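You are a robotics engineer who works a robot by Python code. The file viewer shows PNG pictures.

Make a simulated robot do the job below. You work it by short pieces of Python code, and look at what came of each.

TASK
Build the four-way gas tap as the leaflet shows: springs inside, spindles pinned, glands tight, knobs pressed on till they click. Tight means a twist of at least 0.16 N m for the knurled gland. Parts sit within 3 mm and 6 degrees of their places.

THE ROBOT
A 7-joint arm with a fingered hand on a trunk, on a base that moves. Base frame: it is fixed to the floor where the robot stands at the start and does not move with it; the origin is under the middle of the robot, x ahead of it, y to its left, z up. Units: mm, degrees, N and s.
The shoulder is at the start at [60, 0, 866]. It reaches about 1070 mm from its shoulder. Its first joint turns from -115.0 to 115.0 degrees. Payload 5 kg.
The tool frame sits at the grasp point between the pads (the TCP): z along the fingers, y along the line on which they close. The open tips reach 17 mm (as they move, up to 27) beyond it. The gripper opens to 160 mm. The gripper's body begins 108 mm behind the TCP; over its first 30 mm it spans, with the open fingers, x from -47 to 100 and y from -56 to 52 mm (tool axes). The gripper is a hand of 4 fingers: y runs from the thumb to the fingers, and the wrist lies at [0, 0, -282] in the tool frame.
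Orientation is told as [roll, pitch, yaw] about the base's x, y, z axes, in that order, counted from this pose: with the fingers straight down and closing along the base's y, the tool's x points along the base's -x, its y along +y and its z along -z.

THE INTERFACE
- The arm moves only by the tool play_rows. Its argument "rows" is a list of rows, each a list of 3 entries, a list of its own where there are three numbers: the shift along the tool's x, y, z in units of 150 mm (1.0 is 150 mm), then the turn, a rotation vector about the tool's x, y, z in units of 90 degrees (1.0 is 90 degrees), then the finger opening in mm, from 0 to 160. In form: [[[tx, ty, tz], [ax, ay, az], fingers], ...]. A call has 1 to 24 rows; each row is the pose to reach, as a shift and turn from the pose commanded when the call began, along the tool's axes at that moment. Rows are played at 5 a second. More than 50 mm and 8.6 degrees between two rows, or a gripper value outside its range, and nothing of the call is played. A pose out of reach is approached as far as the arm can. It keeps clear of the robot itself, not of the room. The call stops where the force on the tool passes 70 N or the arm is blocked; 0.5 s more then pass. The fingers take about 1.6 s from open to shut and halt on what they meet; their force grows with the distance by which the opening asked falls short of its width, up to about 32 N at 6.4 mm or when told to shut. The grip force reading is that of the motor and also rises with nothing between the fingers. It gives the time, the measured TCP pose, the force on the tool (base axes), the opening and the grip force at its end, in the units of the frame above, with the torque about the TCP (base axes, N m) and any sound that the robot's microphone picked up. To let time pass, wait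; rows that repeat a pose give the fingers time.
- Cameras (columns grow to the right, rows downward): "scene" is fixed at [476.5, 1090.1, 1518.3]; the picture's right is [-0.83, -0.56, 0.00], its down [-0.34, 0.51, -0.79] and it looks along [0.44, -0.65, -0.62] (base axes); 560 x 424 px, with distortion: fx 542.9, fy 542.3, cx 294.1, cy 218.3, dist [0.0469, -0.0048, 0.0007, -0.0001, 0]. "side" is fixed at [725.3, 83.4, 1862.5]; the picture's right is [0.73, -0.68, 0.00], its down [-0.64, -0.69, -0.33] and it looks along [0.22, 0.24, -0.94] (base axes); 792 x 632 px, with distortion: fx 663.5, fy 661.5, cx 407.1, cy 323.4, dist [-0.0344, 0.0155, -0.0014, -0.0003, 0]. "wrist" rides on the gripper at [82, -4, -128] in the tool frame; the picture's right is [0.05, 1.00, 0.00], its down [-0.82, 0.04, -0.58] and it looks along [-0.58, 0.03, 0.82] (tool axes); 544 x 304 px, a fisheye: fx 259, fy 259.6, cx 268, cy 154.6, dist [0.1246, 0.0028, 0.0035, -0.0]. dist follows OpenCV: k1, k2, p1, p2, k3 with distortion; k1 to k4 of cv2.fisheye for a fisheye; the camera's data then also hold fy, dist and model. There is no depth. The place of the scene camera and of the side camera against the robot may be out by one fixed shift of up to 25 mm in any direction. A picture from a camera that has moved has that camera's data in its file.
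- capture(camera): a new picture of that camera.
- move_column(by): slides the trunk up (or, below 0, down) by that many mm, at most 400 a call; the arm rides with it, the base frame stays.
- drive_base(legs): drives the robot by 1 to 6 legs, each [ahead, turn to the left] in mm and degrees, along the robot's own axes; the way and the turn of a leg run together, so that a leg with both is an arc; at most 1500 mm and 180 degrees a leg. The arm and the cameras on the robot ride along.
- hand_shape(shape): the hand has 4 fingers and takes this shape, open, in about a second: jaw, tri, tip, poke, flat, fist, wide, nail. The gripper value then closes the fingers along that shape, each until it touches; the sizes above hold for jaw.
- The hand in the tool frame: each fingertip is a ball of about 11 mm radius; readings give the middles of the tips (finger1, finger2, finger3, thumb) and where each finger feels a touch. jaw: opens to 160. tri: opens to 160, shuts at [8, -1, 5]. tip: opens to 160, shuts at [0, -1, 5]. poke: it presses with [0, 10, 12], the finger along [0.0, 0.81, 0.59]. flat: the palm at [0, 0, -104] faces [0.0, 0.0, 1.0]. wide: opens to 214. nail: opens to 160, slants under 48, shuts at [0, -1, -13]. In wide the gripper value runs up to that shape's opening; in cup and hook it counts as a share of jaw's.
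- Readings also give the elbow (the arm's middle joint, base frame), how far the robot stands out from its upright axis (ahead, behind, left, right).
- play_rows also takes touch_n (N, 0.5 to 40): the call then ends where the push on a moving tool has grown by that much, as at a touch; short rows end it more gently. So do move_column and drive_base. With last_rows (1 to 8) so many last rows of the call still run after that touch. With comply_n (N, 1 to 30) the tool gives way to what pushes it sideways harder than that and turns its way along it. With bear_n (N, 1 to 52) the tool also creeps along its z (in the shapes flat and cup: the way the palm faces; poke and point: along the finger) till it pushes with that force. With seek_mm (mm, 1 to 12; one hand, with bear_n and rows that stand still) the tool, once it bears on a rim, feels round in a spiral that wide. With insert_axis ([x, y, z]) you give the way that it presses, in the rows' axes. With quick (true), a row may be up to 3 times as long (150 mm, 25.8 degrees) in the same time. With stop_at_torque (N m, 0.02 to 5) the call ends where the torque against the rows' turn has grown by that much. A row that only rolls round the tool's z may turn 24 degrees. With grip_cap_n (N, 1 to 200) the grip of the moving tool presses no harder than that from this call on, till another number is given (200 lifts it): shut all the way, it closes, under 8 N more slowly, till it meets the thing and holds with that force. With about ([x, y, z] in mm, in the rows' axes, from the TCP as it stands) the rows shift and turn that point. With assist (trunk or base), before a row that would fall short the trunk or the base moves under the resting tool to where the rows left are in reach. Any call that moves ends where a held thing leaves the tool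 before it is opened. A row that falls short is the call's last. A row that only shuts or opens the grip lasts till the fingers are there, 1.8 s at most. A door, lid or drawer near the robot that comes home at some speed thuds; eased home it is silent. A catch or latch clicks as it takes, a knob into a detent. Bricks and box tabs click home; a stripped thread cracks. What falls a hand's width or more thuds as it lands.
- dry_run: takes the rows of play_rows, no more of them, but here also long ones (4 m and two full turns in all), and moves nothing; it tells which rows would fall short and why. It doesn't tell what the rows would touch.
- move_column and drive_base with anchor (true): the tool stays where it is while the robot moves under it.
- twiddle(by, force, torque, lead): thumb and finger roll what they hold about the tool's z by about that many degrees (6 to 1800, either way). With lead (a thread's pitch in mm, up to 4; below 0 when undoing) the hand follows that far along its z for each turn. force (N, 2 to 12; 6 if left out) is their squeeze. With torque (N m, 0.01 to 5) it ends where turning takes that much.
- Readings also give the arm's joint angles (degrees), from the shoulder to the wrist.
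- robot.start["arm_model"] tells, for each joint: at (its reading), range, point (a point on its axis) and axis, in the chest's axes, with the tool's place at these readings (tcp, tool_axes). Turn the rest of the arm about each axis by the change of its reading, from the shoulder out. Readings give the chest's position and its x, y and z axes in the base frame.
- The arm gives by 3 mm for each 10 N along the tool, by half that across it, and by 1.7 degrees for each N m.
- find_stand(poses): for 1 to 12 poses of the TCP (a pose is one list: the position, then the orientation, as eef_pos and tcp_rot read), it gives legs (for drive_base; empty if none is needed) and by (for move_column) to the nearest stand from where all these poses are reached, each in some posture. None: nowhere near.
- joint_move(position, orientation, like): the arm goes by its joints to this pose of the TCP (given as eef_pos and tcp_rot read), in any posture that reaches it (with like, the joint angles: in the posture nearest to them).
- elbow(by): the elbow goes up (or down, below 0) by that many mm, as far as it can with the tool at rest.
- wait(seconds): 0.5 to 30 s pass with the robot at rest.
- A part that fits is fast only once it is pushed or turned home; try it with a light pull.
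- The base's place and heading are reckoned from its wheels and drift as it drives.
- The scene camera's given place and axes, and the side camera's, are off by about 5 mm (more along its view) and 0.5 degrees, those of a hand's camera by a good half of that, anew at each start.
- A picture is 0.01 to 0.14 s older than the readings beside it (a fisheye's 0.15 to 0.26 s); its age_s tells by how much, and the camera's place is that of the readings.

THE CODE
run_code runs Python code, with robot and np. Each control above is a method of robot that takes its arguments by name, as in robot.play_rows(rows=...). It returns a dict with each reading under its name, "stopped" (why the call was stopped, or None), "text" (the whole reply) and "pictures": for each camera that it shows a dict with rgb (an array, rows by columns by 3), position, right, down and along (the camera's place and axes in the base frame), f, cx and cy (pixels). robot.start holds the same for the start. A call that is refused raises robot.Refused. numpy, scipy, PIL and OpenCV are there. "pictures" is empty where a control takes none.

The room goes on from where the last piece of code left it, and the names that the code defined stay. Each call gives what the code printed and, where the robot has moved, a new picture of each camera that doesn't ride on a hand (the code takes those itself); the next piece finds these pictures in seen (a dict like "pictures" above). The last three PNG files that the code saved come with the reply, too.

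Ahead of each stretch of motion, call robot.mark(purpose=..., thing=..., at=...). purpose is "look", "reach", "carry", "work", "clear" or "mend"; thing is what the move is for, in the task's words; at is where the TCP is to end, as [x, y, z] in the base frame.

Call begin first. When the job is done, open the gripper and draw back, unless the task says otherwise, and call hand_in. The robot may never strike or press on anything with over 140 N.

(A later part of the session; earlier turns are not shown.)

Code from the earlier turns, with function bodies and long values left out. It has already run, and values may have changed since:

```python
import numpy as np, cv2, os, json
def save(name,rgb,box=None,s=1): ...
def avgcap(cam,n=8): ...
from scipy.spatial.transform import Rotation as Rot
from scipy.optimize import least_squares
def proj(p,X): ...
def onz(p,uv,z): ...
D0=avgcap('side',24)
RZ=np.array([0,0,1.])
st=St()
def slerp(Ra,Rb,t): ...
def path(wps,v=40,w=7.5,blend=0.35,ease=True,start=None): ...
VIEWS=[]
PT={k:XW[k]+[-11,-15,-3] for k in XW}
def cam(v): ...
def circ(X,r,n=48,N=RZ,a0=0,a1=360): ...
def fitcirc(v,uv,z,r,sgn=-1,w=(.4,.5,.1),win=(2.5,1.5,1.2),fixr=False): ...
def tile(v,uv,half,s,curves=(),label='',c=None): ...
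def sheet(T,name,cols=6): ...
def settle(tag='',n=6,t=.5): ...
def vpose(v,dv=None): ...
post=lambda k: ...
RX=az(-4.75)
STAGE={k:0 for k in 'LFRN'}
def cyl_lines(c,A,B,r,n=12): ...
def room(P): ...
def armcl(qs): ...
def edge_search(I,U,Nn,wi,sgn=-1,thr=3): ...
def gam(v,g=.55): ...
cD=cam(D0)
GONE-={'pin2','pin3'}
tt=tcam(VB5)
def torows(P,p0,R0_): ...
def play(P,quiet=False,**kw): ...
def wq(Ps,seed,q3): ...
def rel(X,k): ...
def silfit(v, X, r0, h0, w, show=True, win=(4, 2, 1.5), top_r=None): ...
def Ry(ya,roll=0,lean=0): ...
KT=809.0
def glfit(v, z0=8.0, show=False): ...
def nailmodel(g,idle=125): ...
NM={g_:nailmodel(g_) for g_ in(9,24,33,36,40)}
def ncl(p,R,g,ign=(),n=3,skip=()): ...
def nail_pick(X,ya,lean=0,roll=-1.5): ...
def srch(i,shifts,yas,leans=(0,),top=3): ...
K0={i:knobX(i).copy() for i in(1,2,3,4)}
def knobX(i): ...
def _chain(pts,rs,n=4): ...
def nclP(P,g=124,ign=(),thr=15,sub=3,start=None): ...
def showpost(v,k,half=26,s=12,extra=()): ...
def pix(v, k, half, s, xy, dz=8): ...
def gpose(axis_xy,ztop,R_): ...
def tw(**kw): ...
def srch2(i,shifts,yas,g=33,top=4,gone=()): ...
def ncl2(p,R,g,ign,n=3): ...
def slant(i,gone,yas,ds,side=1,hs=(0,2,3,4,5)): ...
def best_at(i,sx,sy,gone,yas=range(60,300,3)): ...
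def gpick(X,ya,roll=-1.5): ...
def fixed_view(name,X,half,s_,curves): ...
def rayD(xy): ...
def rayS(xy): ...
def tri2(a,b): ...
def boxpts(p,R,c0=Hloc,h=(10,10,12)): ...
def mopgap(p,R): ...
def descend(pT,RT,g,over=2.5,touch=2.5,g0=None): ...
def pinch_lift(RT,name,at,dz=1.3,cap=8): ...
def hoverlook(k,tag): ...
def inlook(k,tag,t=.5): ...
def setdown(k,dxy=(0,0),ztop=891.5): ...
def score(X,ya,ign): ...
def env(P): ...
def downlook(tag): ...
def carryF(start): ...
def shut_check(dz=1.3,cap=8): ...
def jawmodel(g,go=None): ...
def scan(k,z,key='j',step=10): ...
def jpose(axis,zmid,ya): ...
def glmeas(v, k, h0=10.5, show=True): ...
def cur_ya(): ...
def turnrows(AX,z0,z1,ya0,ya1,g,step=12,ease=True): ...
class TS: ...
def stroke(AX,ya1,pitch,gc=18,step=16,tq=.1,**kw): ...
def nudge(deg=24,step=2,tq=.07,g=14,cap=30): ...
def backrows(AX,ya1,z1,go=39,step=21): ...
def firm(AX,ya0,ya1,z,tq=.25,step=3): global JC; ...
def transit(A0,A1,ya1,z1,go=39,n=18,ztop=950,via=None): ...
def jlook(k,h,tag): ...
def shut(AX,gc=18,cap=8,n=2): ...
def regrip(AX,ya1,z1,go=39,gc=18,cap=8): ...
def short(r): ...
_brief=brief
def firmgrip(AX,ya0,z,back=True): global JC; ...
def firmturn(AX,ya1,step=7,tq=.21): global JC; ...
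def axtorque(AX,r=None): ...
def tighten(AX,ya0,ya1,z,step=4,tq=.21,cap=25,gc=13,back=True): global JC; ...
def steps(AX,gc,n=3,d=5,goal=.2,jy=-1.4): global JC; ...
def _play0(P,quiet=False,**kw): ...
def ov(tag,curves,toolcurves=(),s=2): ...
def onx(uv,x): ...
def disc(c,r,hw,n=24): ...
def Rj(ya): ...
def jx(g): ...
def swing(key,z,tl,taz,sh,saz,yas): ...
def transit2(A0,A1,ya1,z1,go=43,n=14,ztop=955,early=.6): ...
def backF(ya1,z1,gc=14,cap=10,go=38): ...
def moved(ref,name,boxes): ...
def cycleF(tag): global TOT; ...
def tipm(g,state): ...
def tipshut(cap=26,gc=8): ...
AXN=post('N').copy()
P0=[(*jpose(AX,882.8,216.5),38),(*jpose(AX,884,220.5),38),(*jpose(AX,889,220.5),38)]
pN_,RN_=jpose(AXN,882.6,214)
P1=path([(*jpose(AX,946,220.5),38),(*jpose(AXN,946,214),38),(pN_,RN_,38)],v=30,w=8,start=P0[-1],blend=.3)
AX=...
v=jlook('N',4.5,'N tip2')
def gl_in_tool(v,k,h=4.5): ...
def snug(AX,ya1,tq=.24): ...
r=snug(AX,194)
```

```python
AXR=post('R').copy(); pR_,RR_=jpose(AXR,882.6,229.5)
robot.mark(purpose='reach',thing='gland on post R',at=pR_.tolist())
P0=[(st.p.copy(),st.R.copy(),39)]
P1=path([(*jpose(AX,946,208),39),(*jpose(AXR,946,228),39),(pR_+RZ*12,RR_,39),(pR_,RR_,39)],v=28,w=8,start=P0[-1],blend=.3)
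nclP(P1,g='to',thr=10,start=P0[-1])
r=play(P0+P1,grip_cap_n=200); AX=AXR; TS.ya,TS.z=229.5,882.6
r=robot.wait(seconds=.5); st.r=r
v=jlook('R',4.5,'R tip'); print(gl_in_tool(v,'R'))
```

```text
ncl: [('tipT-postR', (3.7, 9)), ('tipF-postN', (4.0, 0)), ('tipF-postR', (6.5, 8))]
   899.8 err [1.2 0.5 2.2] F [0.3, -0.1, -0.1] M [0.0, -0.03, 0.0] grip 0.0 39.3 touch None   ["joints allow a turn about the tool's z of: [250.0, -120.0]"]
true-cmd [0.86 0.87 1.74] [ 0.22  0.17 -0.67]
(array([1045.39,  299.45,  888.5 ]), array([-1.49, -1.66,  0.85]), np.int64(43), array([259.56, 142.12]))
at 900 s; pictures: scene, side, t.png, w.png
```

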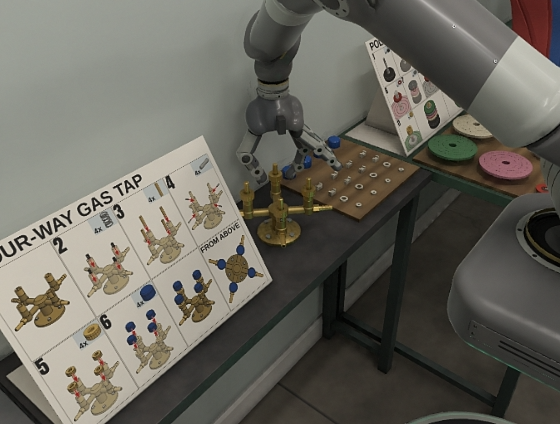

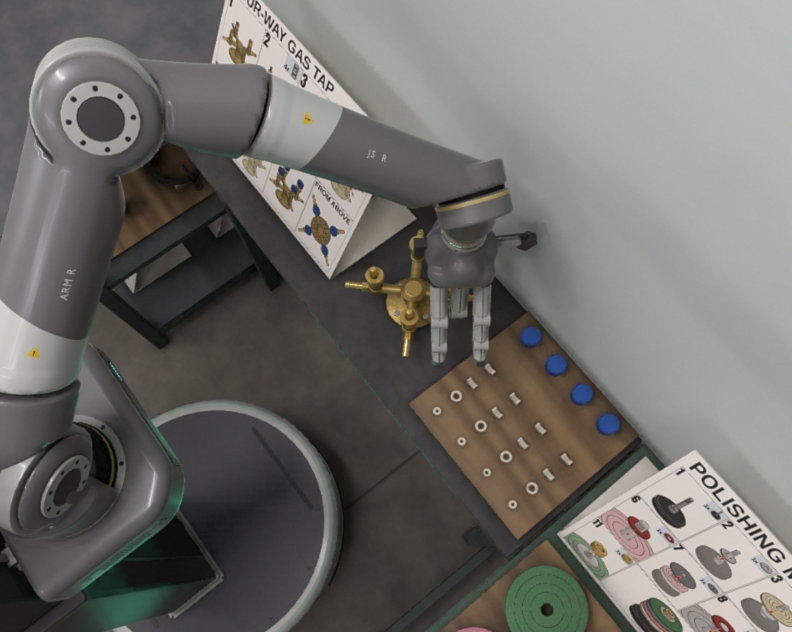

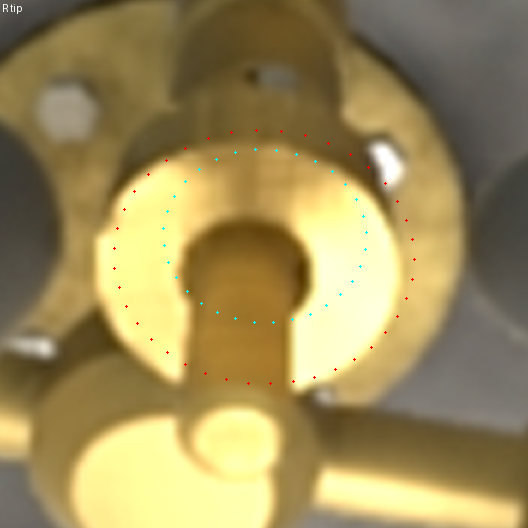

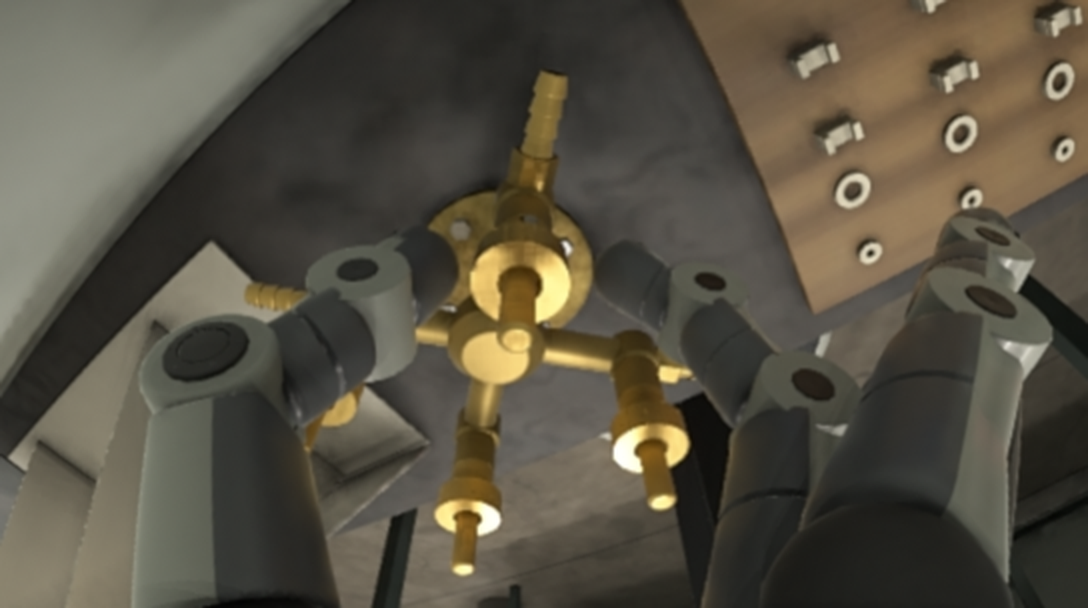

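```python
st.p=st.p+[.4,-.6,1.2]
robot.mark(purpose='work',thing='gland on post R',at=pR_.tolist())
r=snug(AX,211.5)
```

```text
902.1 err [ 0.9  0.5 -2.4] F [1.5, 1.8, 0.4] M [0.03, -0.01, -0.04] grip 25.5 24.2 touch [None, [-0.2, 13.1, 6.2], None, [0.0, -15.7, 3.9]]   ["joints allow a turn about the tool's z of: [250.0, -120.0]"]
before (np.float64(-0.039), array([-0.4, -0.2]))
[resync] [ 1.29 -2.73 -1.82]
   905.7 err [0. 0. 0.] F [1.4, -1.0, -0.1] M [-0.04, -0.01, 0.22] grip 25.8 23.8 touch [None, [-0.8, 13.2, 6.6], None, [-0.5, -16.0, 4.1]] stopped in row 9: the torque grew by the amount asked; the commanded pose is now the measured one  ["joints allow a turn about the tool's z of: [230.0, -130.0]"]
stopped at ya 216.49999999999997
turned 13.0 after (np.float64(0.224), array([-2.9, -1.8]))
clock: 905.7 | eef_pos: [1045.6, 293.9, 885.7] | tcp_rot: [0.0, 0.2, 126.5] | force: [1.4, -1.0, -0.1] | moment: [-0.04, -0.01, 0.22] | grip_width: 23.8 | finger_force: 25.8 | fingertips: [[30.6, 95.6, 4.1], [-0.6, 19.9, 6.2], [-29.7, 98.2, 4.0], [0.4, -25.2, 4.2]] | touch: [-, [-0.8, 13.2, 6.6], -, [-0.5, -16.0, 4.1]] | joint angles: [-29.9, 51.4, -51.8, 97.1, -114.3, -65.7, -62.9] | joints allow a turn about the tool's z of: [230.0, -130.0] | stopped in row 9: the torque grew by the amount asked; the commanded pose is now the measured one
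at 906 s; pictures: scene, side
```

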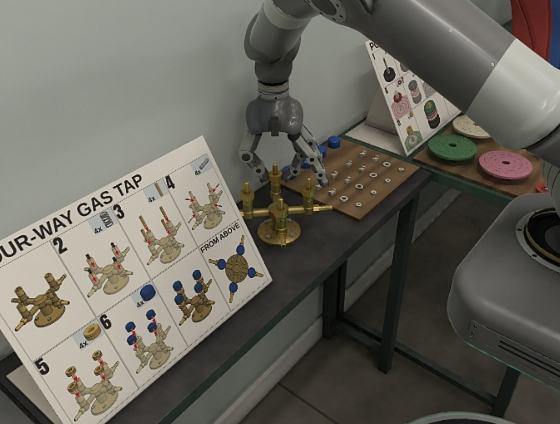

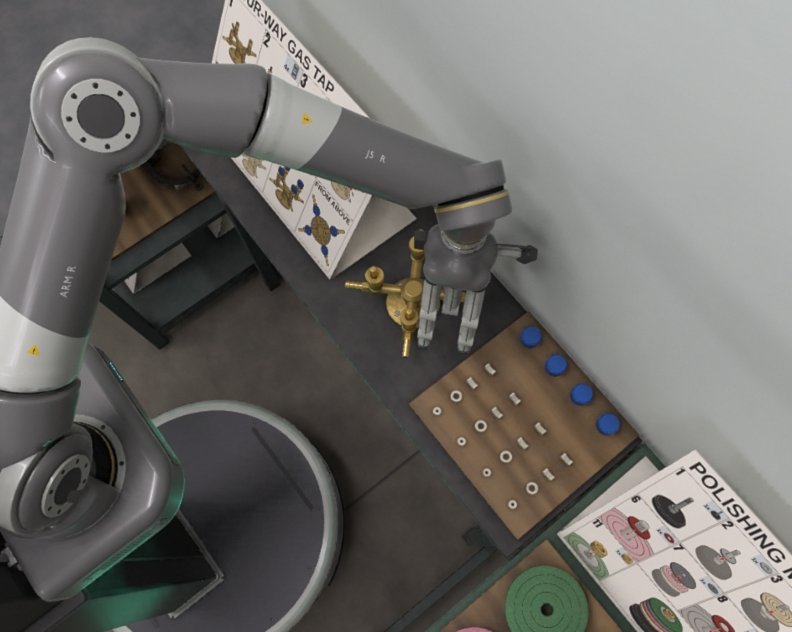

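```python
def blobs(im):
    a=im['rgb'].astype(float); b=a[...,2]-.5*(a[...,0]+a[...,1]); m=b>35; m[:300]=False; m[:,:490]=False; m[450:]=False; m[:,640:]=False
    from scipy import ndimage as ni
    L,n=ni.label(m); out=[]
    for i in range(1,n+1):
        mm=ni.binary_dilation(L==i,iterations=2); w=np.clip(b,0,60)*mm
        if (L==i).sum()>100: out.append(np.array(ni.center_of_mass(w))[::-1])
    return np.array(sorted(out,key=lambda u:u[0]))
now=avgcap('side',8); b1=blobs(now); b0=blobs(D0); print(b1,b0)
K1={}
for i in range(4):
    d=onz(cD,b1[i],803)[0]-onz(cD,b0[i],803)[0]; K1[i+1]=K0[i+1]+d; print(i+1,np.round(d,1),np.round(room(K1[i+1]),1))
print(KT,K0)
```

```text
[[530.42 336.18]
 [555.66 364.53]
 [581.36 393.71]
 [607.86 423.59]] [[528.33 333.79]
 [553.58 362.02]
 [579.4  391.08]
 [605.83 420.87]]
1 [-0.5 -5.2  0. ] [[1084.8  253.8  809. ]]
2 [-0.6 -5.2  0. ] [[1084.7  191.8  809. ]]
3 [-0.9 -5.1  0. ] [[1084.3  130.   809. ]]
4 [-0.9 -5.1  0. ] [[1084.3   68.   809. ]]
809.0 {1: array([1102.61,  168.32,  809.  ]), 2: array([1097.51,  106.55,  809.  ]), 3: array([1092.28,   44.83,  809.  ]), 4: array([1087.1 ,  -16.89,  809.  ])}
at 906 s; pictures: none, as the robot has not moved
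```

```python
for i in K1: K0[i][:]=K1[i]
for k in PT:
    if k[:3] in('sph','pin') or k[:2]=='bc': PT[k]=PT[k]+[-.7,-5.15,0]
NM['ko']=tipm(39,['out']); NM['ki']=tipm(30,['in','mid'])
KC=np.array([0,-1.2,5.])
def kpose(X,ya,lean,roll=0,h=5.5): R_=Ry(ya,roll,lean); return np.r_[X[:2],X[2]-h]-R_@KC,R_
def kcl(p,R,key,ign,n=3,skip=()):
    nm,C,r_=NM[key]; E=env(p+C@R.T); out=[]
    for k,d in E.items():
        if k.startswith(ign): continue
        d=d-r_-(3 if k=='wall' else 0)
        if k in skip: d=np.where(nm=='idle',99,d)
        if k=='board': d=np.where(np.isin(nm,['tipF','tipT']),99,d)
        out.append((round(float(d.min()),1),f'{nm[d.argmin()]}-{k}'))
    return sorted(out)[:n]
def ksearch(i,gone,leans,yas,rolls=(0,),h=5.5):
    old=set(GONE); GONE.update(gone)
    for lean in leans:
        res=[]
        for ya in yas:
            for roll in rolls:
                p_,R_=kpose(K0[i],ya,lean,roll,h); a=kcl(p_,R_,'ko',(f'knob{i}',)); res.append((a[0][0],ya,roll,a))
        res.sort(reverse=True); d,ya,roll,a=res[0]; p_,R_=kpose(K0[i],ya,lean,roll,h)
        print(i,'lean',lean,'ya',ya,'roll',roll,a,'| in:',kcl(p_,R_,'ki',(f'knob{i}',),2))
    GONE.clear(); GONE.update(old)
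print(Ry(90,0,15)[:,2])
ksearch(1,[],(-12,-15,-18,-21,-25),range(80,131,4))
ksearch(2,['knob1'],(-12,-15,-18,-21,-25),range(80,131,4))
ksearch(4,['knob1','knob2','knob3'],(-12,-15,-18,-21,-25),range(80,131,4))
```

```text
[-0.26  0.   -0.97]
1 lean -12 ya 112 roll 0 [(-5.2, 'box-wall'), (-3.8, 'idle-nozR'), (3.4, 'thumb-knob2')] | in: [(-6.8, 'idle-nozR'), (-5.2, 'box-wall')]
1 lean -15 ya 104 roll 0 [(1.2, 'box-wall'), (2.1, 'thumb-knob2'), (5.7, 'idle-postR')] | in: [(1.2, 'box-wall'), (1.2, 'idle-table')]
1 lean -18 ya 104 roll 0 [(1.4, 'thumb-knob2'), (5.9, 'idle-nozR'), (7.1, 'idle-postR')] | in: [(-0.3, 'idle-table'), (2.2, 'thumb-knob2')]
1 lean -21 ya 104 roll 0 [(0.6, 'thumb-knob2'), (4.1, 'idle-nozR'), (8.1, 'tipF-table')] | in: [(-1.8, 'idle-table'), (1.5, 'thumb-knob2')]
1 lean -25 ya 104 roll 0 [(-0.5, 'thumb-knob2'), (1.7, 'idle-nozR'), (8.1, 'tipF-table')] | in: [(-3.7, 'idle-table'), (-0.5, 'idle-nozR')]
2 lean -12 ya 112 roll 0 [(-5.1, 'box-wall'), (3.4, 'thumb-knob3'), (8.0, 'tipF-table')] | in: [(-5.1, 'box-wall'), (-2.9, 'idle-board')]
2 lean -15 ya 108 roll 0 [(1.3, 'box-wall'), (2.1, 'thumb-knob3'), (8.0, 'tipF-table')] | in: [(-4.4, 'idle-board'), (1.2, 'idle-table')]
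2 lean -18 ya 108 roll 0 [(1.4, 'thumb-knob3'), (5.9, 'thumb-wall'), (8.0, 'tipF-table')] | in: [(-5.9, 'idle-board'), (-0.3, 'idle-table')]
2 lean -21 ya 112 roll 0 [(1.0, 'thumb-knob3'), (3.5, 'thumb-wall'), (8.1, 'tipF-table')] | in: [(-7.4, 'idle-board'), (-1.8, 'idle-table')]
2 lean -25 ya 116 roll 0 [(1.9, 'thumb-knob3'), (1.9, 'thumb-wall'), (8.1, 'tipF-table')] | in: [(-9.3, 'idle-board'), (-4.9, 'idle-cradle1')]
4 lean -12 ya 112 roll 0 [(-4.7, 'box-wall'), (3.8, 'cam-mop'), (8.0, 'tipF-table')] | in: [(-4.7, 'box-wall'), (-2.9, 'idle-board')]
4 lean -15 ya 88 roll 0 [(2.4, 'box-wall'), (8.0, 'tipF-table'), (14.9, 'idle-board')] | in: [(-4.4, 'idle-board'), (-2.6, 'idle-wall')]
4 lean -18 ya 100 roll 0 [(8.0, 'tipF-table'), (8.9, 'box-wall'), (11.1, 'idle-cradle2')] | in: [(-5.9, 'idle-board'), (-0.3, 'idle-table')]
4 lean -21 ya 100 roll 0 [(8.1, 'tipF-table'), (9.7, 'idle-cradle2'), (11.3, 'idle-board')] | in: [(-7.4, 'idle-board'), (-1.8, 'idle-table')]
4 lean -25 ya 96 roll 0 [(8.1, 'tipF-table'), (8.8, 'idle-board'), (15.4, 'idle-cradle2')] | in: [(-9.3, 'idle-board'), (-3.7, 'idle-table')]
at 906 s; pictures: none, as the robot has not moved
```

```python
NM['ko']=tipm(37.5,['out'])
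ksearch(4,[],(-16,-18),range(96,135,3),h=5)
ksearch(3,['knob4'],(-16,-18),range(96,135,3),h=5)
ksearch(1,[],(-16,-18),range(96,135,3),rolls=(0,3),h=5)
NM['ka']=tipm(39,['out','mid','in'])
def pscan(k,lean,yas,knobs=()):
    old=dict(STAGE)
    for j in knobs: STAGE[j]=3
    o=[]
    for ya in yas:
        c=[]
        for zt in(934,921,910):
            p_,R_=kpose(np.r_[post(k)[:2],zt],ya,lean,0,5); c.append(kcl(p_,R_,'ka',('post'+k,),1)[0])
        c=min(c)
        if c[0]>0: o.append(f'{ya}:{c[0]:.0f}{c[1]}')
    STAGE.update(old); print(k,knobs,' '.join(o))
pscan('F',-17,range(20,340,5))
pscan('R',-17,range(20,340,5),('F',))
pscan('L',-17,range(20,340,5),('F','R'))
pscan('N',-17,range(20,340,5),('F','R','L'))
```

```text
4 lean -16 ya 108 roll 0 [(4.0, 'box-wall'), (6.1, 'tipF-knob3'), (7.9, 'idle-cradle2')] | in: [(-4.4, 'idle-board'), (-0.1, 'idle-knob2')]
4 lean -18 ya 108 roll 0 [(6.3, 'tipF-knob3'), (6.5, 'thumb-wall'), (7.0, 'idle-cradle2')] | in: [(-5.4, 'idle-board'), (0.2, 'idle-table')]
3 lean -16 ya 108 roll 0 [(4.0, 'box-wall'), (6.2, 'tipF-knob2'), (7.8, 'idle-cradle1')] | in: [(-4.4, 'idle-board'), (-0.0, 'idle-knob1')]
3 lean -18 ya 108 roll 0 [(6.3, 'tipF-knob2'), (6.4, 'thumb-wall'), (6.9, 'idle-cradle1')] | in: [(-5.4, 'idle-board'), (0.2, 'idle-table')]
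1 lean -16 ya 105 roll 3 [(4.0, 'tipT-knob2'), (5.3, 'idle-nozR'), (5.9, 'box-wall')] | in: [(-3.6, 'idle-table'), (3.5, 'idle-nozR')]
1 lean -18 ya 105 roll 3 [(3.8, 'tipT-knob2'), (4.4, 'idle-nozR'), (7.0, 'tipF-table')] | in: [(-4.6, 'idle-table'), (2.5, 'idle-nozR')]
F () 170:0idle-postL 175:6idle-postL 180:4idle-postL
R ('F',) 125:7idle-postL 130:13idle-postL 135:4idle-postL 170:0idle-postN 175:6idle-postN 180:4idle-postN 200:2idle-postN 205:9idle-postN 210:2wrist-wall
L ('F', 'R') 95:7idle-leaflet 100:14idle-leaflet 105:22idle-leaflet 110:26thumb-postN 115:28thumb-postN 120:30thumb-postN 125:33thumb-postN 130:37thumb-postN 135:34thumb-postF 140:30thumb-postF 145:27thumb-postF 150:23thumb-postF 155:21thumb-postF 160:18thumb-postF 165:15thumb-postF 170:13thumb-postF 175:11thumb-postF 180:10thumb-postF 185:9thumb-postF 190:9thumb-postF 195:10thumb-postF 200:11thumb-postF 205:13thumb-postF 210:16thumb-postF 215:19thumb-postF 220:18idle-postN 225:11idle-postN 230:4idle-postN 260:0idle-postN 265:6idle-postN 270:4idle-postN
N ('F', 'R', 'L') 120:3idle-postL 125:11idle-postL 130:19idle-postL 135:26idle-postL 140:30thumb-postR 145:27thumb-postR 150:23thumb-postR 155:21thumb-postR 160:18thumb-postR 165:15thumb-postR 170:13thumb-postR 175:11thumb-postR 180:10thumb-postR 185:9thumb-postR 190:9thumb-postR 195:10thumb-postR 200:11thumb-postR 205:13thumb-postR 210:16thumb-postR 215:19thumb-postR 220:22thumb-postR 225:26thumb-postR 230:30thumb-postR 235:27thumb-postL 240:23thumb-postL 245:21thumb-postL 250:18thumb-postL 255:15thumb-postL 260:13thumb-postL 265:11thumb-postL 270:10thumb-postL 275:9thumb-postL 280:9thumb-postL 285:10thumb-postL 290:11thumb-postL 295:13thumb-postL 300:16thumb-postL 305:10idle-postR 310:4idle-postR
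at 906 s; pictures: none, as the robot has not moved
```

```python
for ya in (106,108,110,112):
  for roll in (0,-3):
    p_,R_=kpose(K0[4],ya,-17,roll,5.5); print(ya,roll,kcl(p_,R_,'ko',('knob4',),4),kcl(p_,R_,'ki',('knob4',),3),mopgap(p_,R_))
for k,yas in(('F',(172,174,176,178,180)),('R',(126,128,130,132))):
    for ya in yas:
        print(k,ya,[kcl(*kpose(np.r_[post(k)[:2],zt],ya,-17,-3,5.5),'ka',('post'+k,),2) for zt in(934,910)])
```

```text
106 0 [(5.2, 'tipF-knob3'), (6.4, 'box-wall'), (6.4, 'idle-cradle2'), (8.0, 'tipF-table')] [(-5.4, 'idle-board'), (-1.4, 'idle-knob2'), (0.2, 'idle-table')] 25.6
106 -3 [(3.8, 'box-wall'), (5.4, 'cam-mop'), (6.1, 'tipF-knob3'), (7.8, 'tipT-table')] [(-0.6, 'idle-board'), (2.2, 'idle-knob2'), (3.8, 'box-wall')] 7.2
108 0 [(5.7, 'thumb-wall'), (6.2, 'tipF-knob3'), (7.1, 'idle-cradle2'), (8.0, 'tipF-table')] [(-5.4, 'idle-board'), (0.0, 'idle-knob2'), (0.2, 'idle-table')] 13.9
108 -3 [(1.2, 'cam-mop'), (3.5, 'box-wall'), (7.0, 'tipF-knob3'), (7.8, 'tipT-table')] [(-0.6, 'idle-board'), (1.2, 'cam-mop'), (3.5, 'box-wall')] 0.0
110 0 [(3.3, 'thumb-wall'), (4.2, 'cam-mop'), (7.2, 'tipF-knob3'), (8.0, 'tipF-table')] [(-5.4, 'idle-board'), (0.2, 'idle-table'), (1.9, 'idle-knob2')] 1.6
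110 -3 [(-2.9, 'cam-mop'), (1.1, 'thumb-wall'), (7.8, 'tipT-table'), (8.0, 'tipF-knob3')] [(-2.9, 'cam-mop'), (-0.6, 'idle-board'), (2.1, 'thumb-wall')] 0.0
112 0 [(0.0, 'cam-mop'), (0.9, 'thumb-wall'), (8.0, 'tipF-table'), (8.2, 'tipF-knob3')] [(-5.4, 'idle-board'), (0.0, 'cam-mop'), (0.2, 'idle-table')] 0.0
112 -3 [(-7.0, 'cam-mop'), (-1.3, 'thumb-wall'), (7.8, 'tipT-table'), (9.0, 'tipF-knob3')] [(-7.0, 'cam-mop'), (-0.6, 'idle-board'), (-0.3, 'thumb-wall')] 0.0
F 172 [[(11.6, 'idle-postL'), (20.2, 'thumb-wall')], [(6.0, 'idle-postL'), (20.2, 'thumb-wall')]]
F 174 [[(14.3, 'idle-postL'), (19.6, 'thumb-wall')], [(8.1, 'idle-postL'), (19.6, 'thumb-wall')]]
F 176 [[(17.1, 'idle-postL'), (19.1, 'thumb-wall')], [(9.4, 'idle-postL'), (19.1, 'thumb-wall')]]
F 178 [[(18.6, 'thumb-wall'), (20.0, 'idle-postL')], [(6.7, 'idle-postL'), (18.6, 'thumb-wall')]]
F 180 [[(17.8, 'thumb-wall'), (18.8, 'idle-postL')], [(4.1, 'idle-postL'), (17.8, 'thumb-wall')]]
R 126 [[(16.8, 'idle-postL'), (33.7, 'idle-postF')], [(11.0, 'idle-postL'), (23.4, 'idle-postN')]]
R 128 [[(20.0, 'idle-postL'), (32.2, 'idle-postN')], [(14.9, 'idle-postL'), (20.4, 'idle-postN')]]
R 130 [[(23.4, 'idle-postL'), (29.7, 'idle-postN')], [(13.9, 'idle-postL'), (17.5, 'idle-postN')]]
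R 132 [[(26.9, 'idle-postN'), (27.0, 'idle-postL')], [(10.5, 'idle-postL'), (14.6, 'idle-postN')]]
at 906 s; pictures: none, as the robot has not moved
```

```python
KL,KR=-17.5,-1.5
pk4,Rk4=kpose(K0[4],106,KL,KR)
print(kcl(pk4,Rk4,'ko',('knob4',),4),kcl(pk4,Rk4,'ki',('knob4',),3),mopgap(pk4,Rk4))
P0=[(st.p.copy(),st.R.copy(),39)]
P1=path([(*jpose(AX,946,214),39),(np.array([1012,190,950]),Ry(165,0,-7),38),(np.array([1045,50,915]),Ry(116,KR,KL),38),(pk4+[-8,6,70],Rk4,37.5),(pk4+RZ*30,Rk4,37.5)],v=38,w=7.8,start=P0[-1],blend=.35)
nclP(P1,g='to',thr=16,start=P0[-1]); print(len(P1),min(mopgap(p,R) for p,R,g in P1))
QQ=wq(P1,st.r['joint angles'],st.r['joint angles'][2]); print(np.round(QQ[[0,-1]]),armcl(QQ))
```

```text
[(5.7, 'tipF-knob3'), (6.2, 'box-wall'), (8.6, 'tipT-table'), (8.7, 'cam-mop')] [(-3.3, 'idle-board'), (0.4, 'idle-knob2'), (2.4, 'idle-table')] 21.1
ncl: [('tipT-postR', (3.3, 0)), ('box-wall', (9.2, 19)), ('body-mop', (10.9, 18))]
20 33.7
[[ -30.   50.  -52.   97. -116.  -67.  -60.]
 [  11.   71.  -52.   67.  -84.  -79.   21.]] {}
at 906 s; pictures: none, as the robot has not moved
```

```python
robot.mark(purpose='clear',thing='gland on post R',at=[1045,297,950]); r=play(P0,grip_cap_n=200,quiet=True)
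robot.mark(purpose='reach',thing='knob 4',at=pk4.tolist()); r=play(P1)
v=settle('k4 hover',6); save('w.png',v['rgb'],s=2); p_,R_=vpose(v); print('true-cmd',p_-st.p,np.degrees(Rot.from_matrix(R_@st.R.T).as_rotvec()))
T=[]
for i in(4,3):
    x,n,t=silfit(v,K0[i],16.3,19.3,(-.5,-.3,1.)); print(i,np.round(x,2),n); T.append(t)
sheet(T,'t.png',2)
```

```text
911.7 err [-4.9 -0.1 -0.9] F [0.0, -0.1, 0.6] M [0.05, 0.01, -0.01] grip 0.0 39.7 touch None   ["joints allow a turn about the tool's z of: [150.0, -190.0]"]
true-cmd [-4.32  0.59 -0.45] [ 0.23  0.23 -0.56]
4 [-0.55 -0.33 16.5  -0.68 17.86] 74
3 [ 0.18  0.32 16.46  0.48 19.67] 32
at 912 s; pictures: scene, side, w.png, t.png
```

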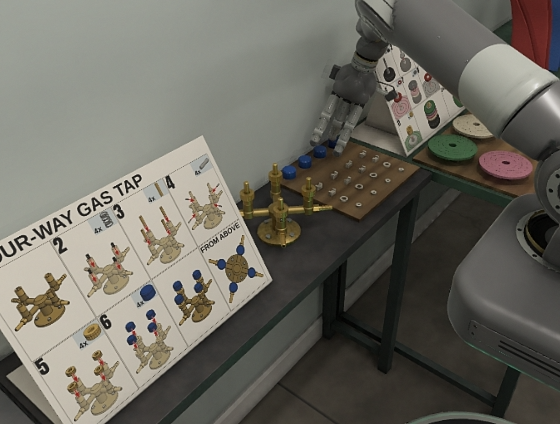

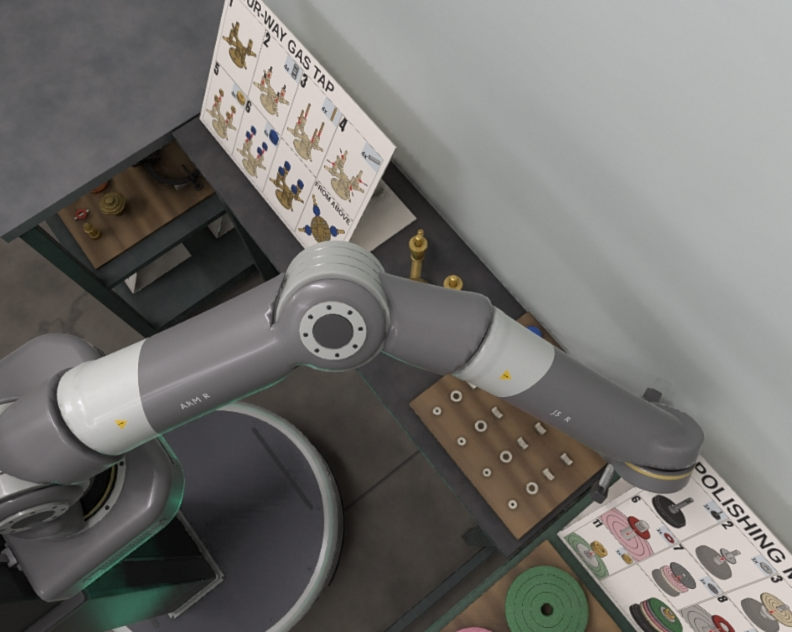

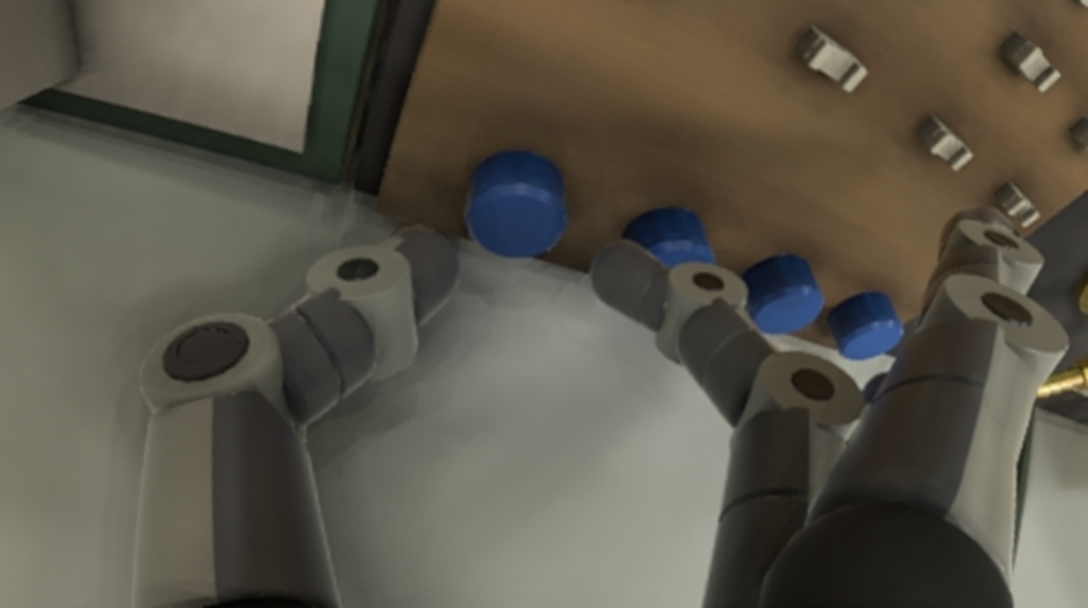

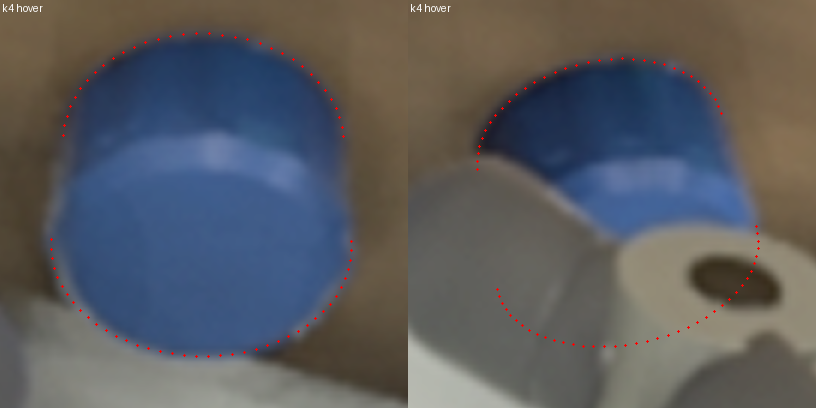

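```python
st.p=st.p+[-3.6,.8,-.5]
def kdescend(pT,RT,g=37.5):
    h=st.p[2]-pT[2]; p0=st.p.copy(); R0_=st.R.copy(); n=int(np.ceil(h/4.6)); P=[]
    for i in range(n):
        t=min(1,(i+1)/3); P.append((np.r_[p0[:2]+(pT-p0)[:2]*t,p0[2]-h*(i+1)/n],slerp(R0_,RT,t),g))
    return play(P,touch_n=2.5)
def kfit(v,X,show='t.png'):
    x,n,t=silfit(v,X,16.5,18.5,(-.5,-.3,1.)); p_,R_=vpose(v); Xk=X+[x[0],x[1],0]
    if show: t.save(show)
    print('knob',np.round(x,2),n,'pinch point in tool',np.round(R_.T@(Xk-RZ*5.5-p_),2)); return Xk
r=kdescend(pk4,Rk4)
v=settle('k4 down',6); save('w.png',v['rgb'],s=2); Xk=kfit(v,K0[4]); print(st.r['fingertips'])
```

```text
[resync] [0.26 1.23 3.5 ]
   914.3 err [0. 0. 0.] F [0.2, -0.1, 1.7] M [-0.07, -0.03, 0.01] grip 0.1 37.9 touch [None, None, None, [6.8, -34.8, 17.9]] stopped in row 7: the force on the tool changed by as much as was asked; the commanded pose now lies on the row's line, as far along as the tool got  ["joints allow a turn about the tool's z of: [150.0, -190.0]"]
knob [ 0.16 -0.12 16.57  0.13 17.65] 71 pinch point in tool [ 1.29 -2.24  8.62]
[[29.8, 124.6, -15.3], [-0.1, 29.8, 6.2], [-30.1, 124.9, -15.5], [-0.8, -32.3, 3.7]]
at 915 s; pictures: scene, side, w.png, t.png
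```

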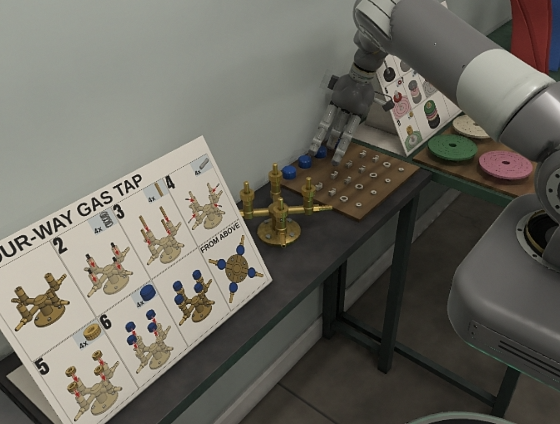

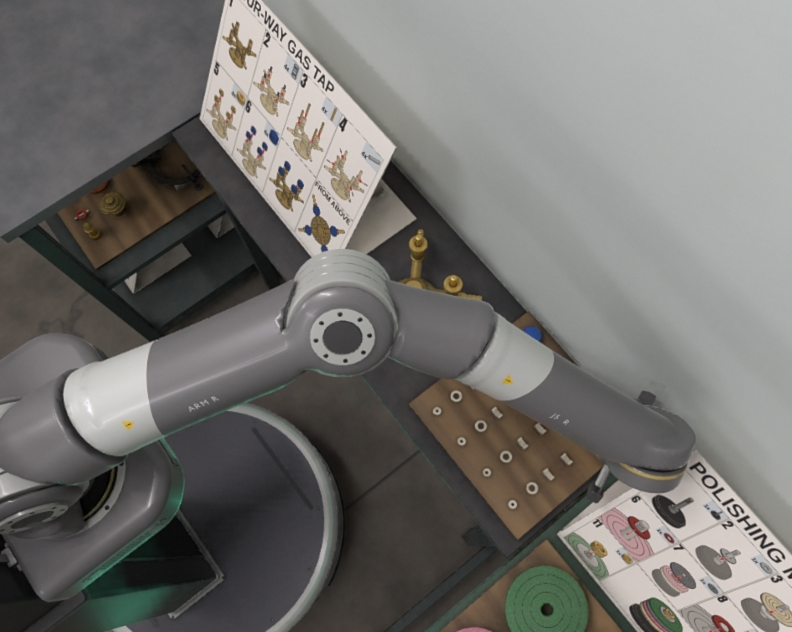

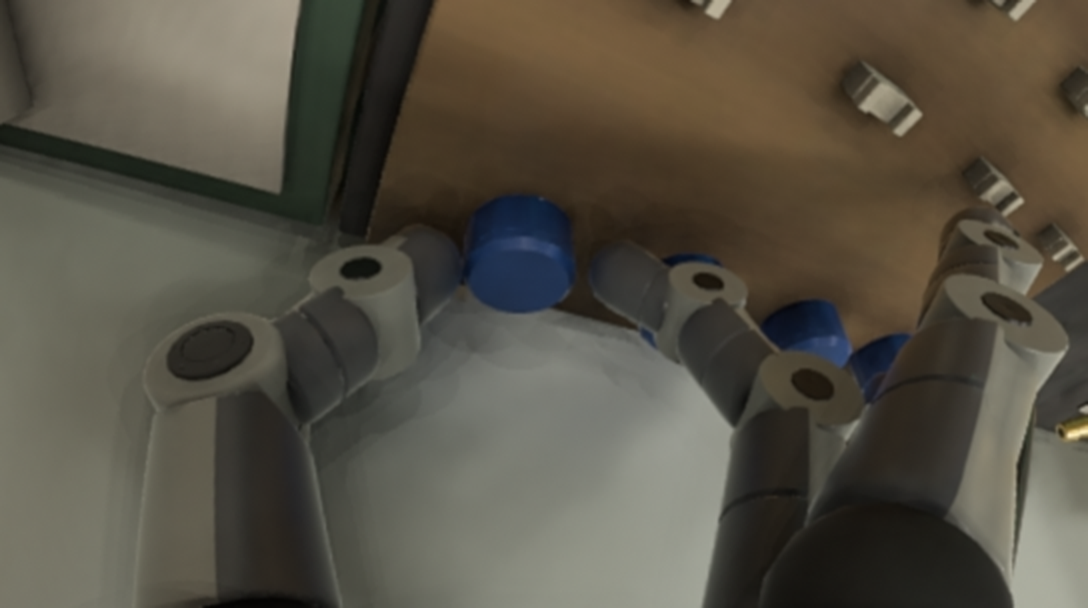

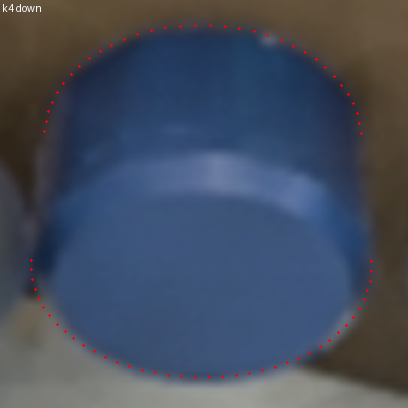

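```python
p0_=st.p.copy(); R_=st.R.copy()
r=play([(p0_-RZ*1.6,R_,37.5),(p0_-RZ*1.6,R_,0),(p0_-RZ*1.6,R_,0)],grip_cap_n=9); print(r['fingertips'])
robot.mark(purpose='carry',thing='knob 4',at=[1053,385,925])
r=play([(p0_+RZ*3,R_,0),(p0_+RZ*9-RX*1,R_,0)])
def ktool(v,X0=None,show='t.png'):
    # knob in the tool frame: top centre and axis, from its outline
    from scipy.spatial import ConvexHull
    a0=st.R.T@RZ; X0=np.array([0,-1.5,5])+a0*3 if X0 is None else X0
    I=v['rgb'].astype(float)@np.array([-.5,-.3,1.]); e1=np.cross([0,1,0],a0); e1/=np.linalg.norm(e1); e2=np.cross(a0,e1)
    def geo(x):
        a=a0+e1*x[3]+e2*x[4]; a/=np.linalg.norm(a); b1=np.cross([0,1,0],a); b1/=np.linalg.norm(b1); b2=np.cross(a,b1); t=np.linspace(0,2*np.pi,72,endpoint=False); ring=np.outer(np.cos(t),b1)+np.outer(np.sin(t),b2)
        T=X0+x[:3]; return np.r_[T+ring*KR1,T-a*KCH+ring*KR0,T-a*KH+ring*KR0],T,a
    x=np.zeros(5)
    for wi in(4,2,1.5):
        U=proj(tt,geo(x)[0]); hv=ConvexHull(U).vertices; Uh=U[hv]; tg=np.roll(Uh,-1,0)-np.roll(Uh,1,0); Nn=np.c_[tg[:,1],-tg[:,0]]; Nn/=np.linalg.norm(Nn,axis=1)[:,None]
        s_,ok,g_=edge_search(I,Uh,Nn,wi,-1); ok&=np.abs(Nn[:,0])<.93; E=Uh+s_[:,None]*Nn
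        so=least_squares(lambda x: np.r_[(((proj(tt,geo(x)[0])[hv]-E)*Nn).sum(1))[ok],x[:3]*[.5,.05,.15],x[3]*2,x[4]*10],x,loss='cauchy',f_scale=.3); x=so.x
    pts,T,a=geo(x)
    if show: tile(gam(v,.7),proj(tt,T-a*9)[0],36,8,[pts[hv],pts[:72:3]],v['tag'],c=tt).save(show)
    print('knob top in tool',np.round(T,2),'tilt',np.round(np.degrees(x[3:]),1),'px',np.round(proj(tt,T)[0],2),np.round(proj(tt,T-a*KH)[0],2),ok.sum()); return T,a
KR1,KR0,KCH,KH=14.4,16.5,2.0,19.3
v0=[x for x in VIEWS if x['tag']=='k4 down'][-1]; ktool(v0,show='t0.png')
v=settle('k4 lift',6); T_,a_=ktool(v); save('w.png',v['rgb'],s=2); short(st.r)
```

```text
916.5 err [-0.3 -2.   1.5] F [1.2, -2.8, 3.9] M [-0.16, -0.07, -0.03] grip 9.1 31.0 touch [None, [-0.9, 15.4, 6.6], None, [2.6, -23.3, 9.7]]   ["joints allow a turn about the tool's z of: [150.0, -190.0]"]
[[30.1, 108.6, -3.7], [0.3, 24.1, 5.6], [-29.6, 108.8, -3.5], [-0.2, -28.9, 3.8]]
   917.4 err [ 0.6  0.  -1.1] F [0.1, 0.5, -0.1] M [-0.01, -0.02, 0.03] grip 3.9 30.1 touch [None, [0.4, 17.0, 6.3], None, [0.2, -17.6, 5.8]]   ["joints allow a turn about the tool's z of: [150.0, -190.0]"]
knob top in tool [-0.52 -2.26  0.34] tilt [ 1.8 -1.3] px [258.55 141.14] [259.69 116.66] 62
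knob top in tool [-0.56 -1.    0.59] tilt [ 1.  -1.6] px [260.75 141.06] [261.88 116.93] 58
   917.9 err [ 0.7 -0.2 -1.1] F [0.6, -0.3, -0.4] M [0.01, -0.02, -0.04] grip 4.4 30.4 touch [None, [-0.2, 15.8, 6.2], None, [0.2, -17.8, 5.6]]   []
at 918 s; pictures: scene, side, t0.png, t.png, w.png
```

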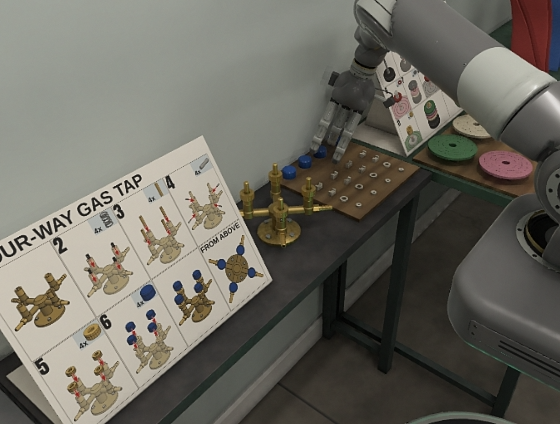

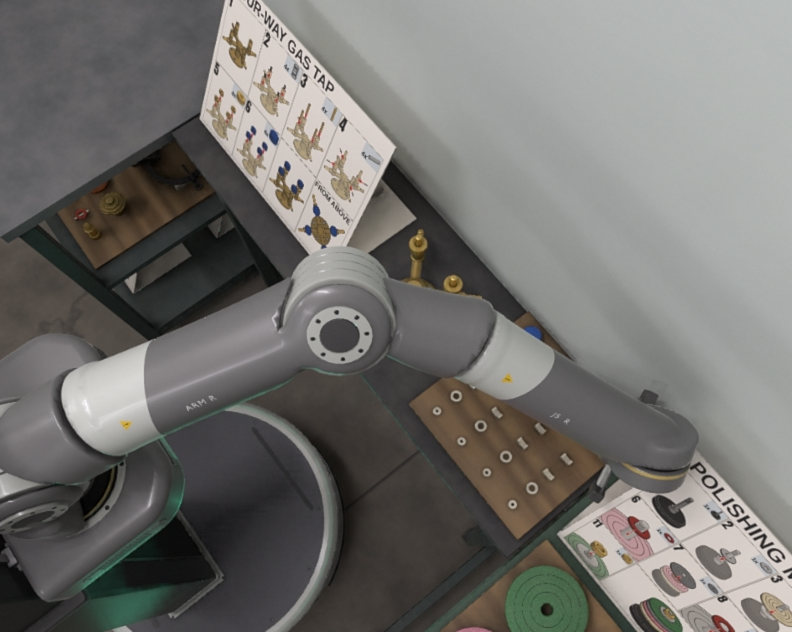

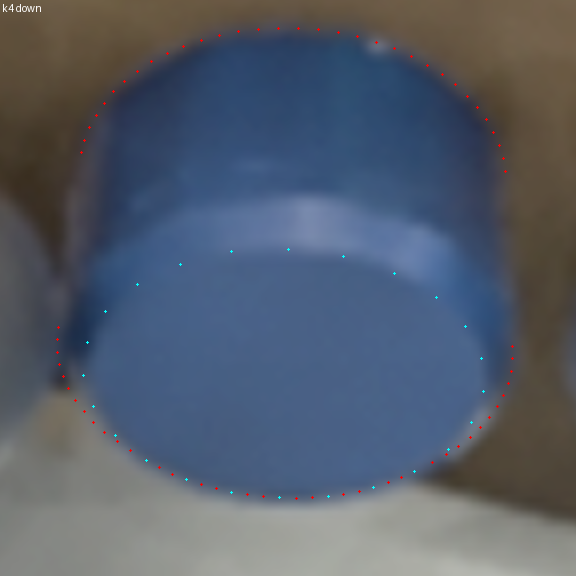

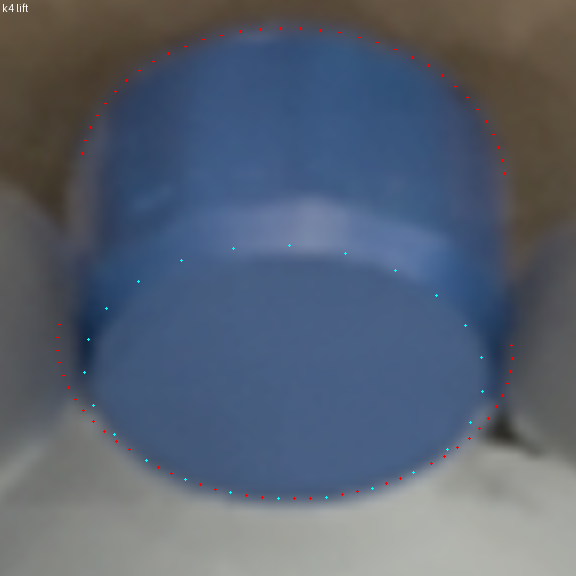

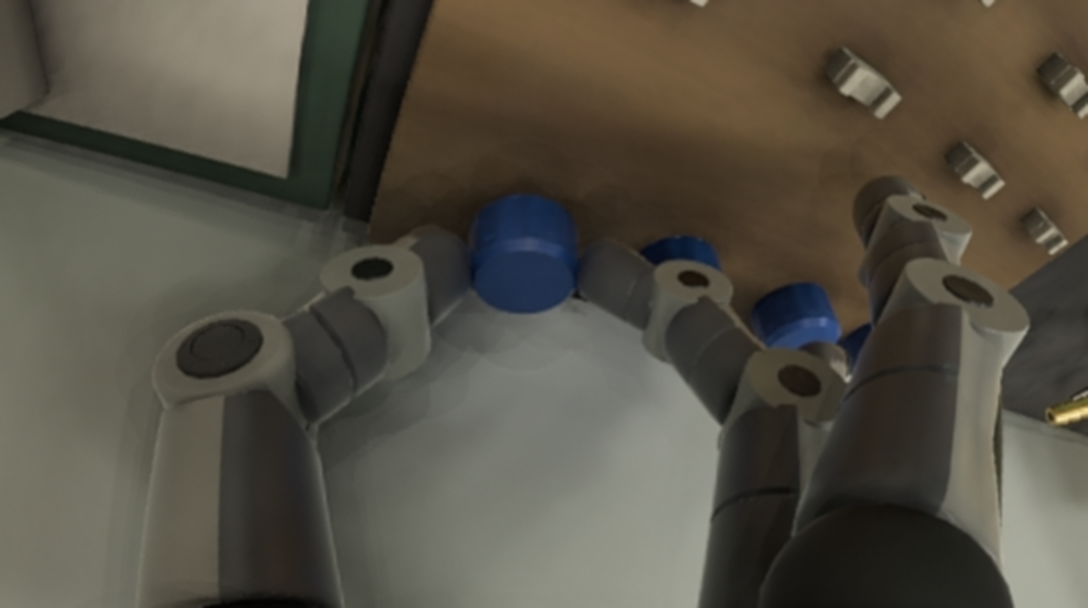

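```python
GONE.add('knob4')
KB=np.array([5.0,-1.5,19.1])   # knob bottom centre in the tool
def bpose(X,zb,ya,KB_=None): R_=Ry(ya,KR,KL); return np.r_[X[:2],zb]-R_@(KB if KB_ is None else KB_),R_
pH,RG=bpose(post('F'),914.5+22,176)
P=path([(st.p+[-14,8,55],None,0),(np.array([1052,120,945]),Ry(122,KR,KL),0),(np.array([1048,290,965]),Ry(163,KR,KL),0),(pH+RZ*4,RG,0),(pH,RG,0)],v=32,w=7,blend=.35)
nclP(P,g='ki',thr=16); print(len(P),min(mopgap(p,R) for p,R,g in P))
QQ=wq(P,st.r['joint angles'],st.r['joint angles'][2]); print(np.round(QQ[[0,-1]]),armcl(QQ)); print(robot.dry_run(rows=torows(P,st.p,st.R))['text'])
for zb in(936,915,900,892): print(zb,kcl(*bpose(post('F'),zb,176),'ka',('postF',),3))
```

```text
ncl: [('box-wall', (11.1, 0)), ('tipF-knob3', (13.2, 0)), ('body-mop', (13.6, 0)), ('idle-knob2', (14.4, 0)), ('idle-board', (14.7, 0))]
17 55.7
[[  12.   68.  -46.   68.  -91.  -74.   20.]
 [ -27.   44.  -46.   94. -106.  -82.  -15.]] {}
every row is in reach
fingertips at the last pose, as now bent (base frame): [[945.0, 361.0, 950.0], [1025.0, 386.0, 951.0], [950.0, 418.0, 968.0], [1078.0, 382.0, 952.0]]
936 [(20.4, 'thumb-wall'), (26.6, 'idle-postL'), (48.2, 'idle-postN')]
915 [(15.6, 'idle-postL'), (20.4, 'thumb-wall'), (40.1, 'idle-postN')]
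900 [(13.7, 'idle-postL'), (20.4, 'thumb-wall'), (34.6, 'idle-postN')]
892 [(9.3, 'idle-postL'), (20.4, 'thumb-wall'), (32.0, 'idle-postN')]
at 918 s; pictures: scene, side
```

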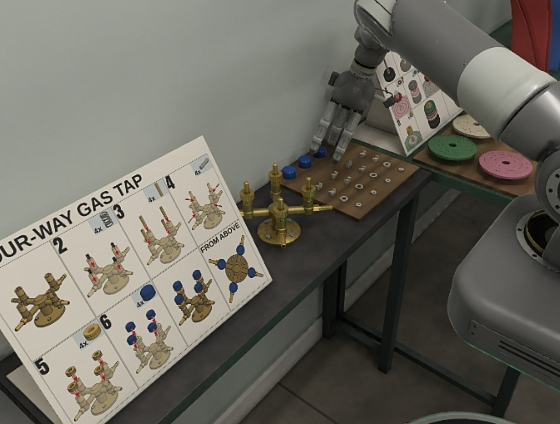

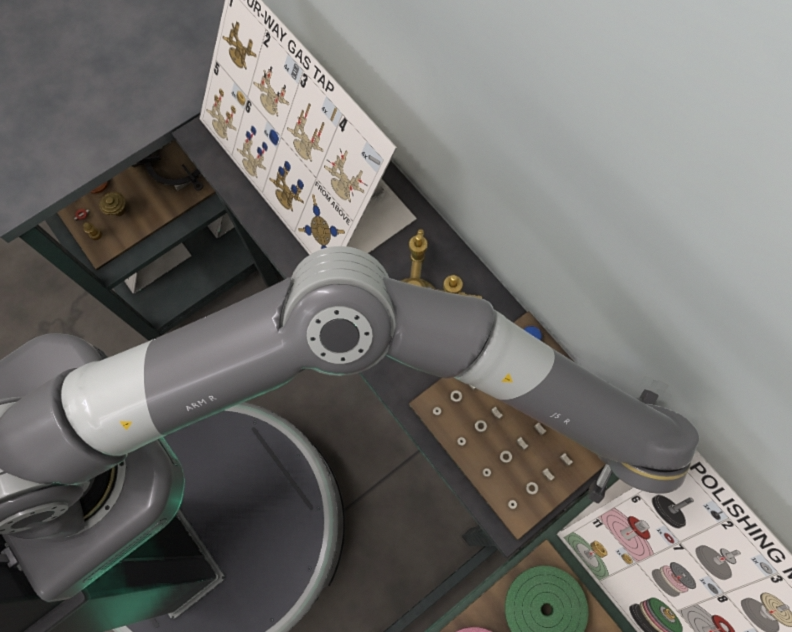

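```python
r=play(P)
def khover(k,tag):
    v=settle(tag,8); T_,a_=ktool(v,show='t0.png'); save('w.png',v['rgb'],s=2); p_,R_=vpose(v)
    print('true-cmd',np.round(p_-st.p,2),np.round(np.degrees(Rot.from_matrix(R_@st.R.T).as_rotvec()),2),'bottom-post',np.round(p_+R_@(T_-a_*KH)-post(k),2),'axis',np.round(R_@a_,3),st.r['finger_force'])
    c=cam(v); X=post(k); u=proj(c,X+[0,0,17])[0]
    cur=[circ(X+[0,0,4.5],14.42,40),circ(X+[0,0,30.5],4.2,20),cyl_lines(c,X+[0,0,29],X+[0,0,4.5],4.8)]
    sheet([tile(v,u,34,9,cur,tag),tile(v,u,34,9)],'t.png',2); return v
v=khover('F','kF hover')
```

```text
921.8 err [-0.6  0.6 -1.4] F [1.4, 1.1, 0.5] M [0.0, 0.01, 0.02] grip 3.9 30.8 touch [None, [-0.1, 16.1, 5.8], None, [-0.2, -17.9, 5.4]]   ["joints allow a turn about the tool's z of: [180.0, -160.0]"]
knob top in tool [-2.78 -0.52  4.08] tilt [-3.6  0.3] px [261.58 141.08] [261.64 119.24] 59
true-cmd [-0.46 -0.49 -0.36] [ 0.4   0.08 -0.01] bottom-post [-0.69  3.81 49.66] axis [-0.01 -0.07  1.  ] 4.4
at 922 s; pictures: scene, side, t0.png, w.png, t.png
```

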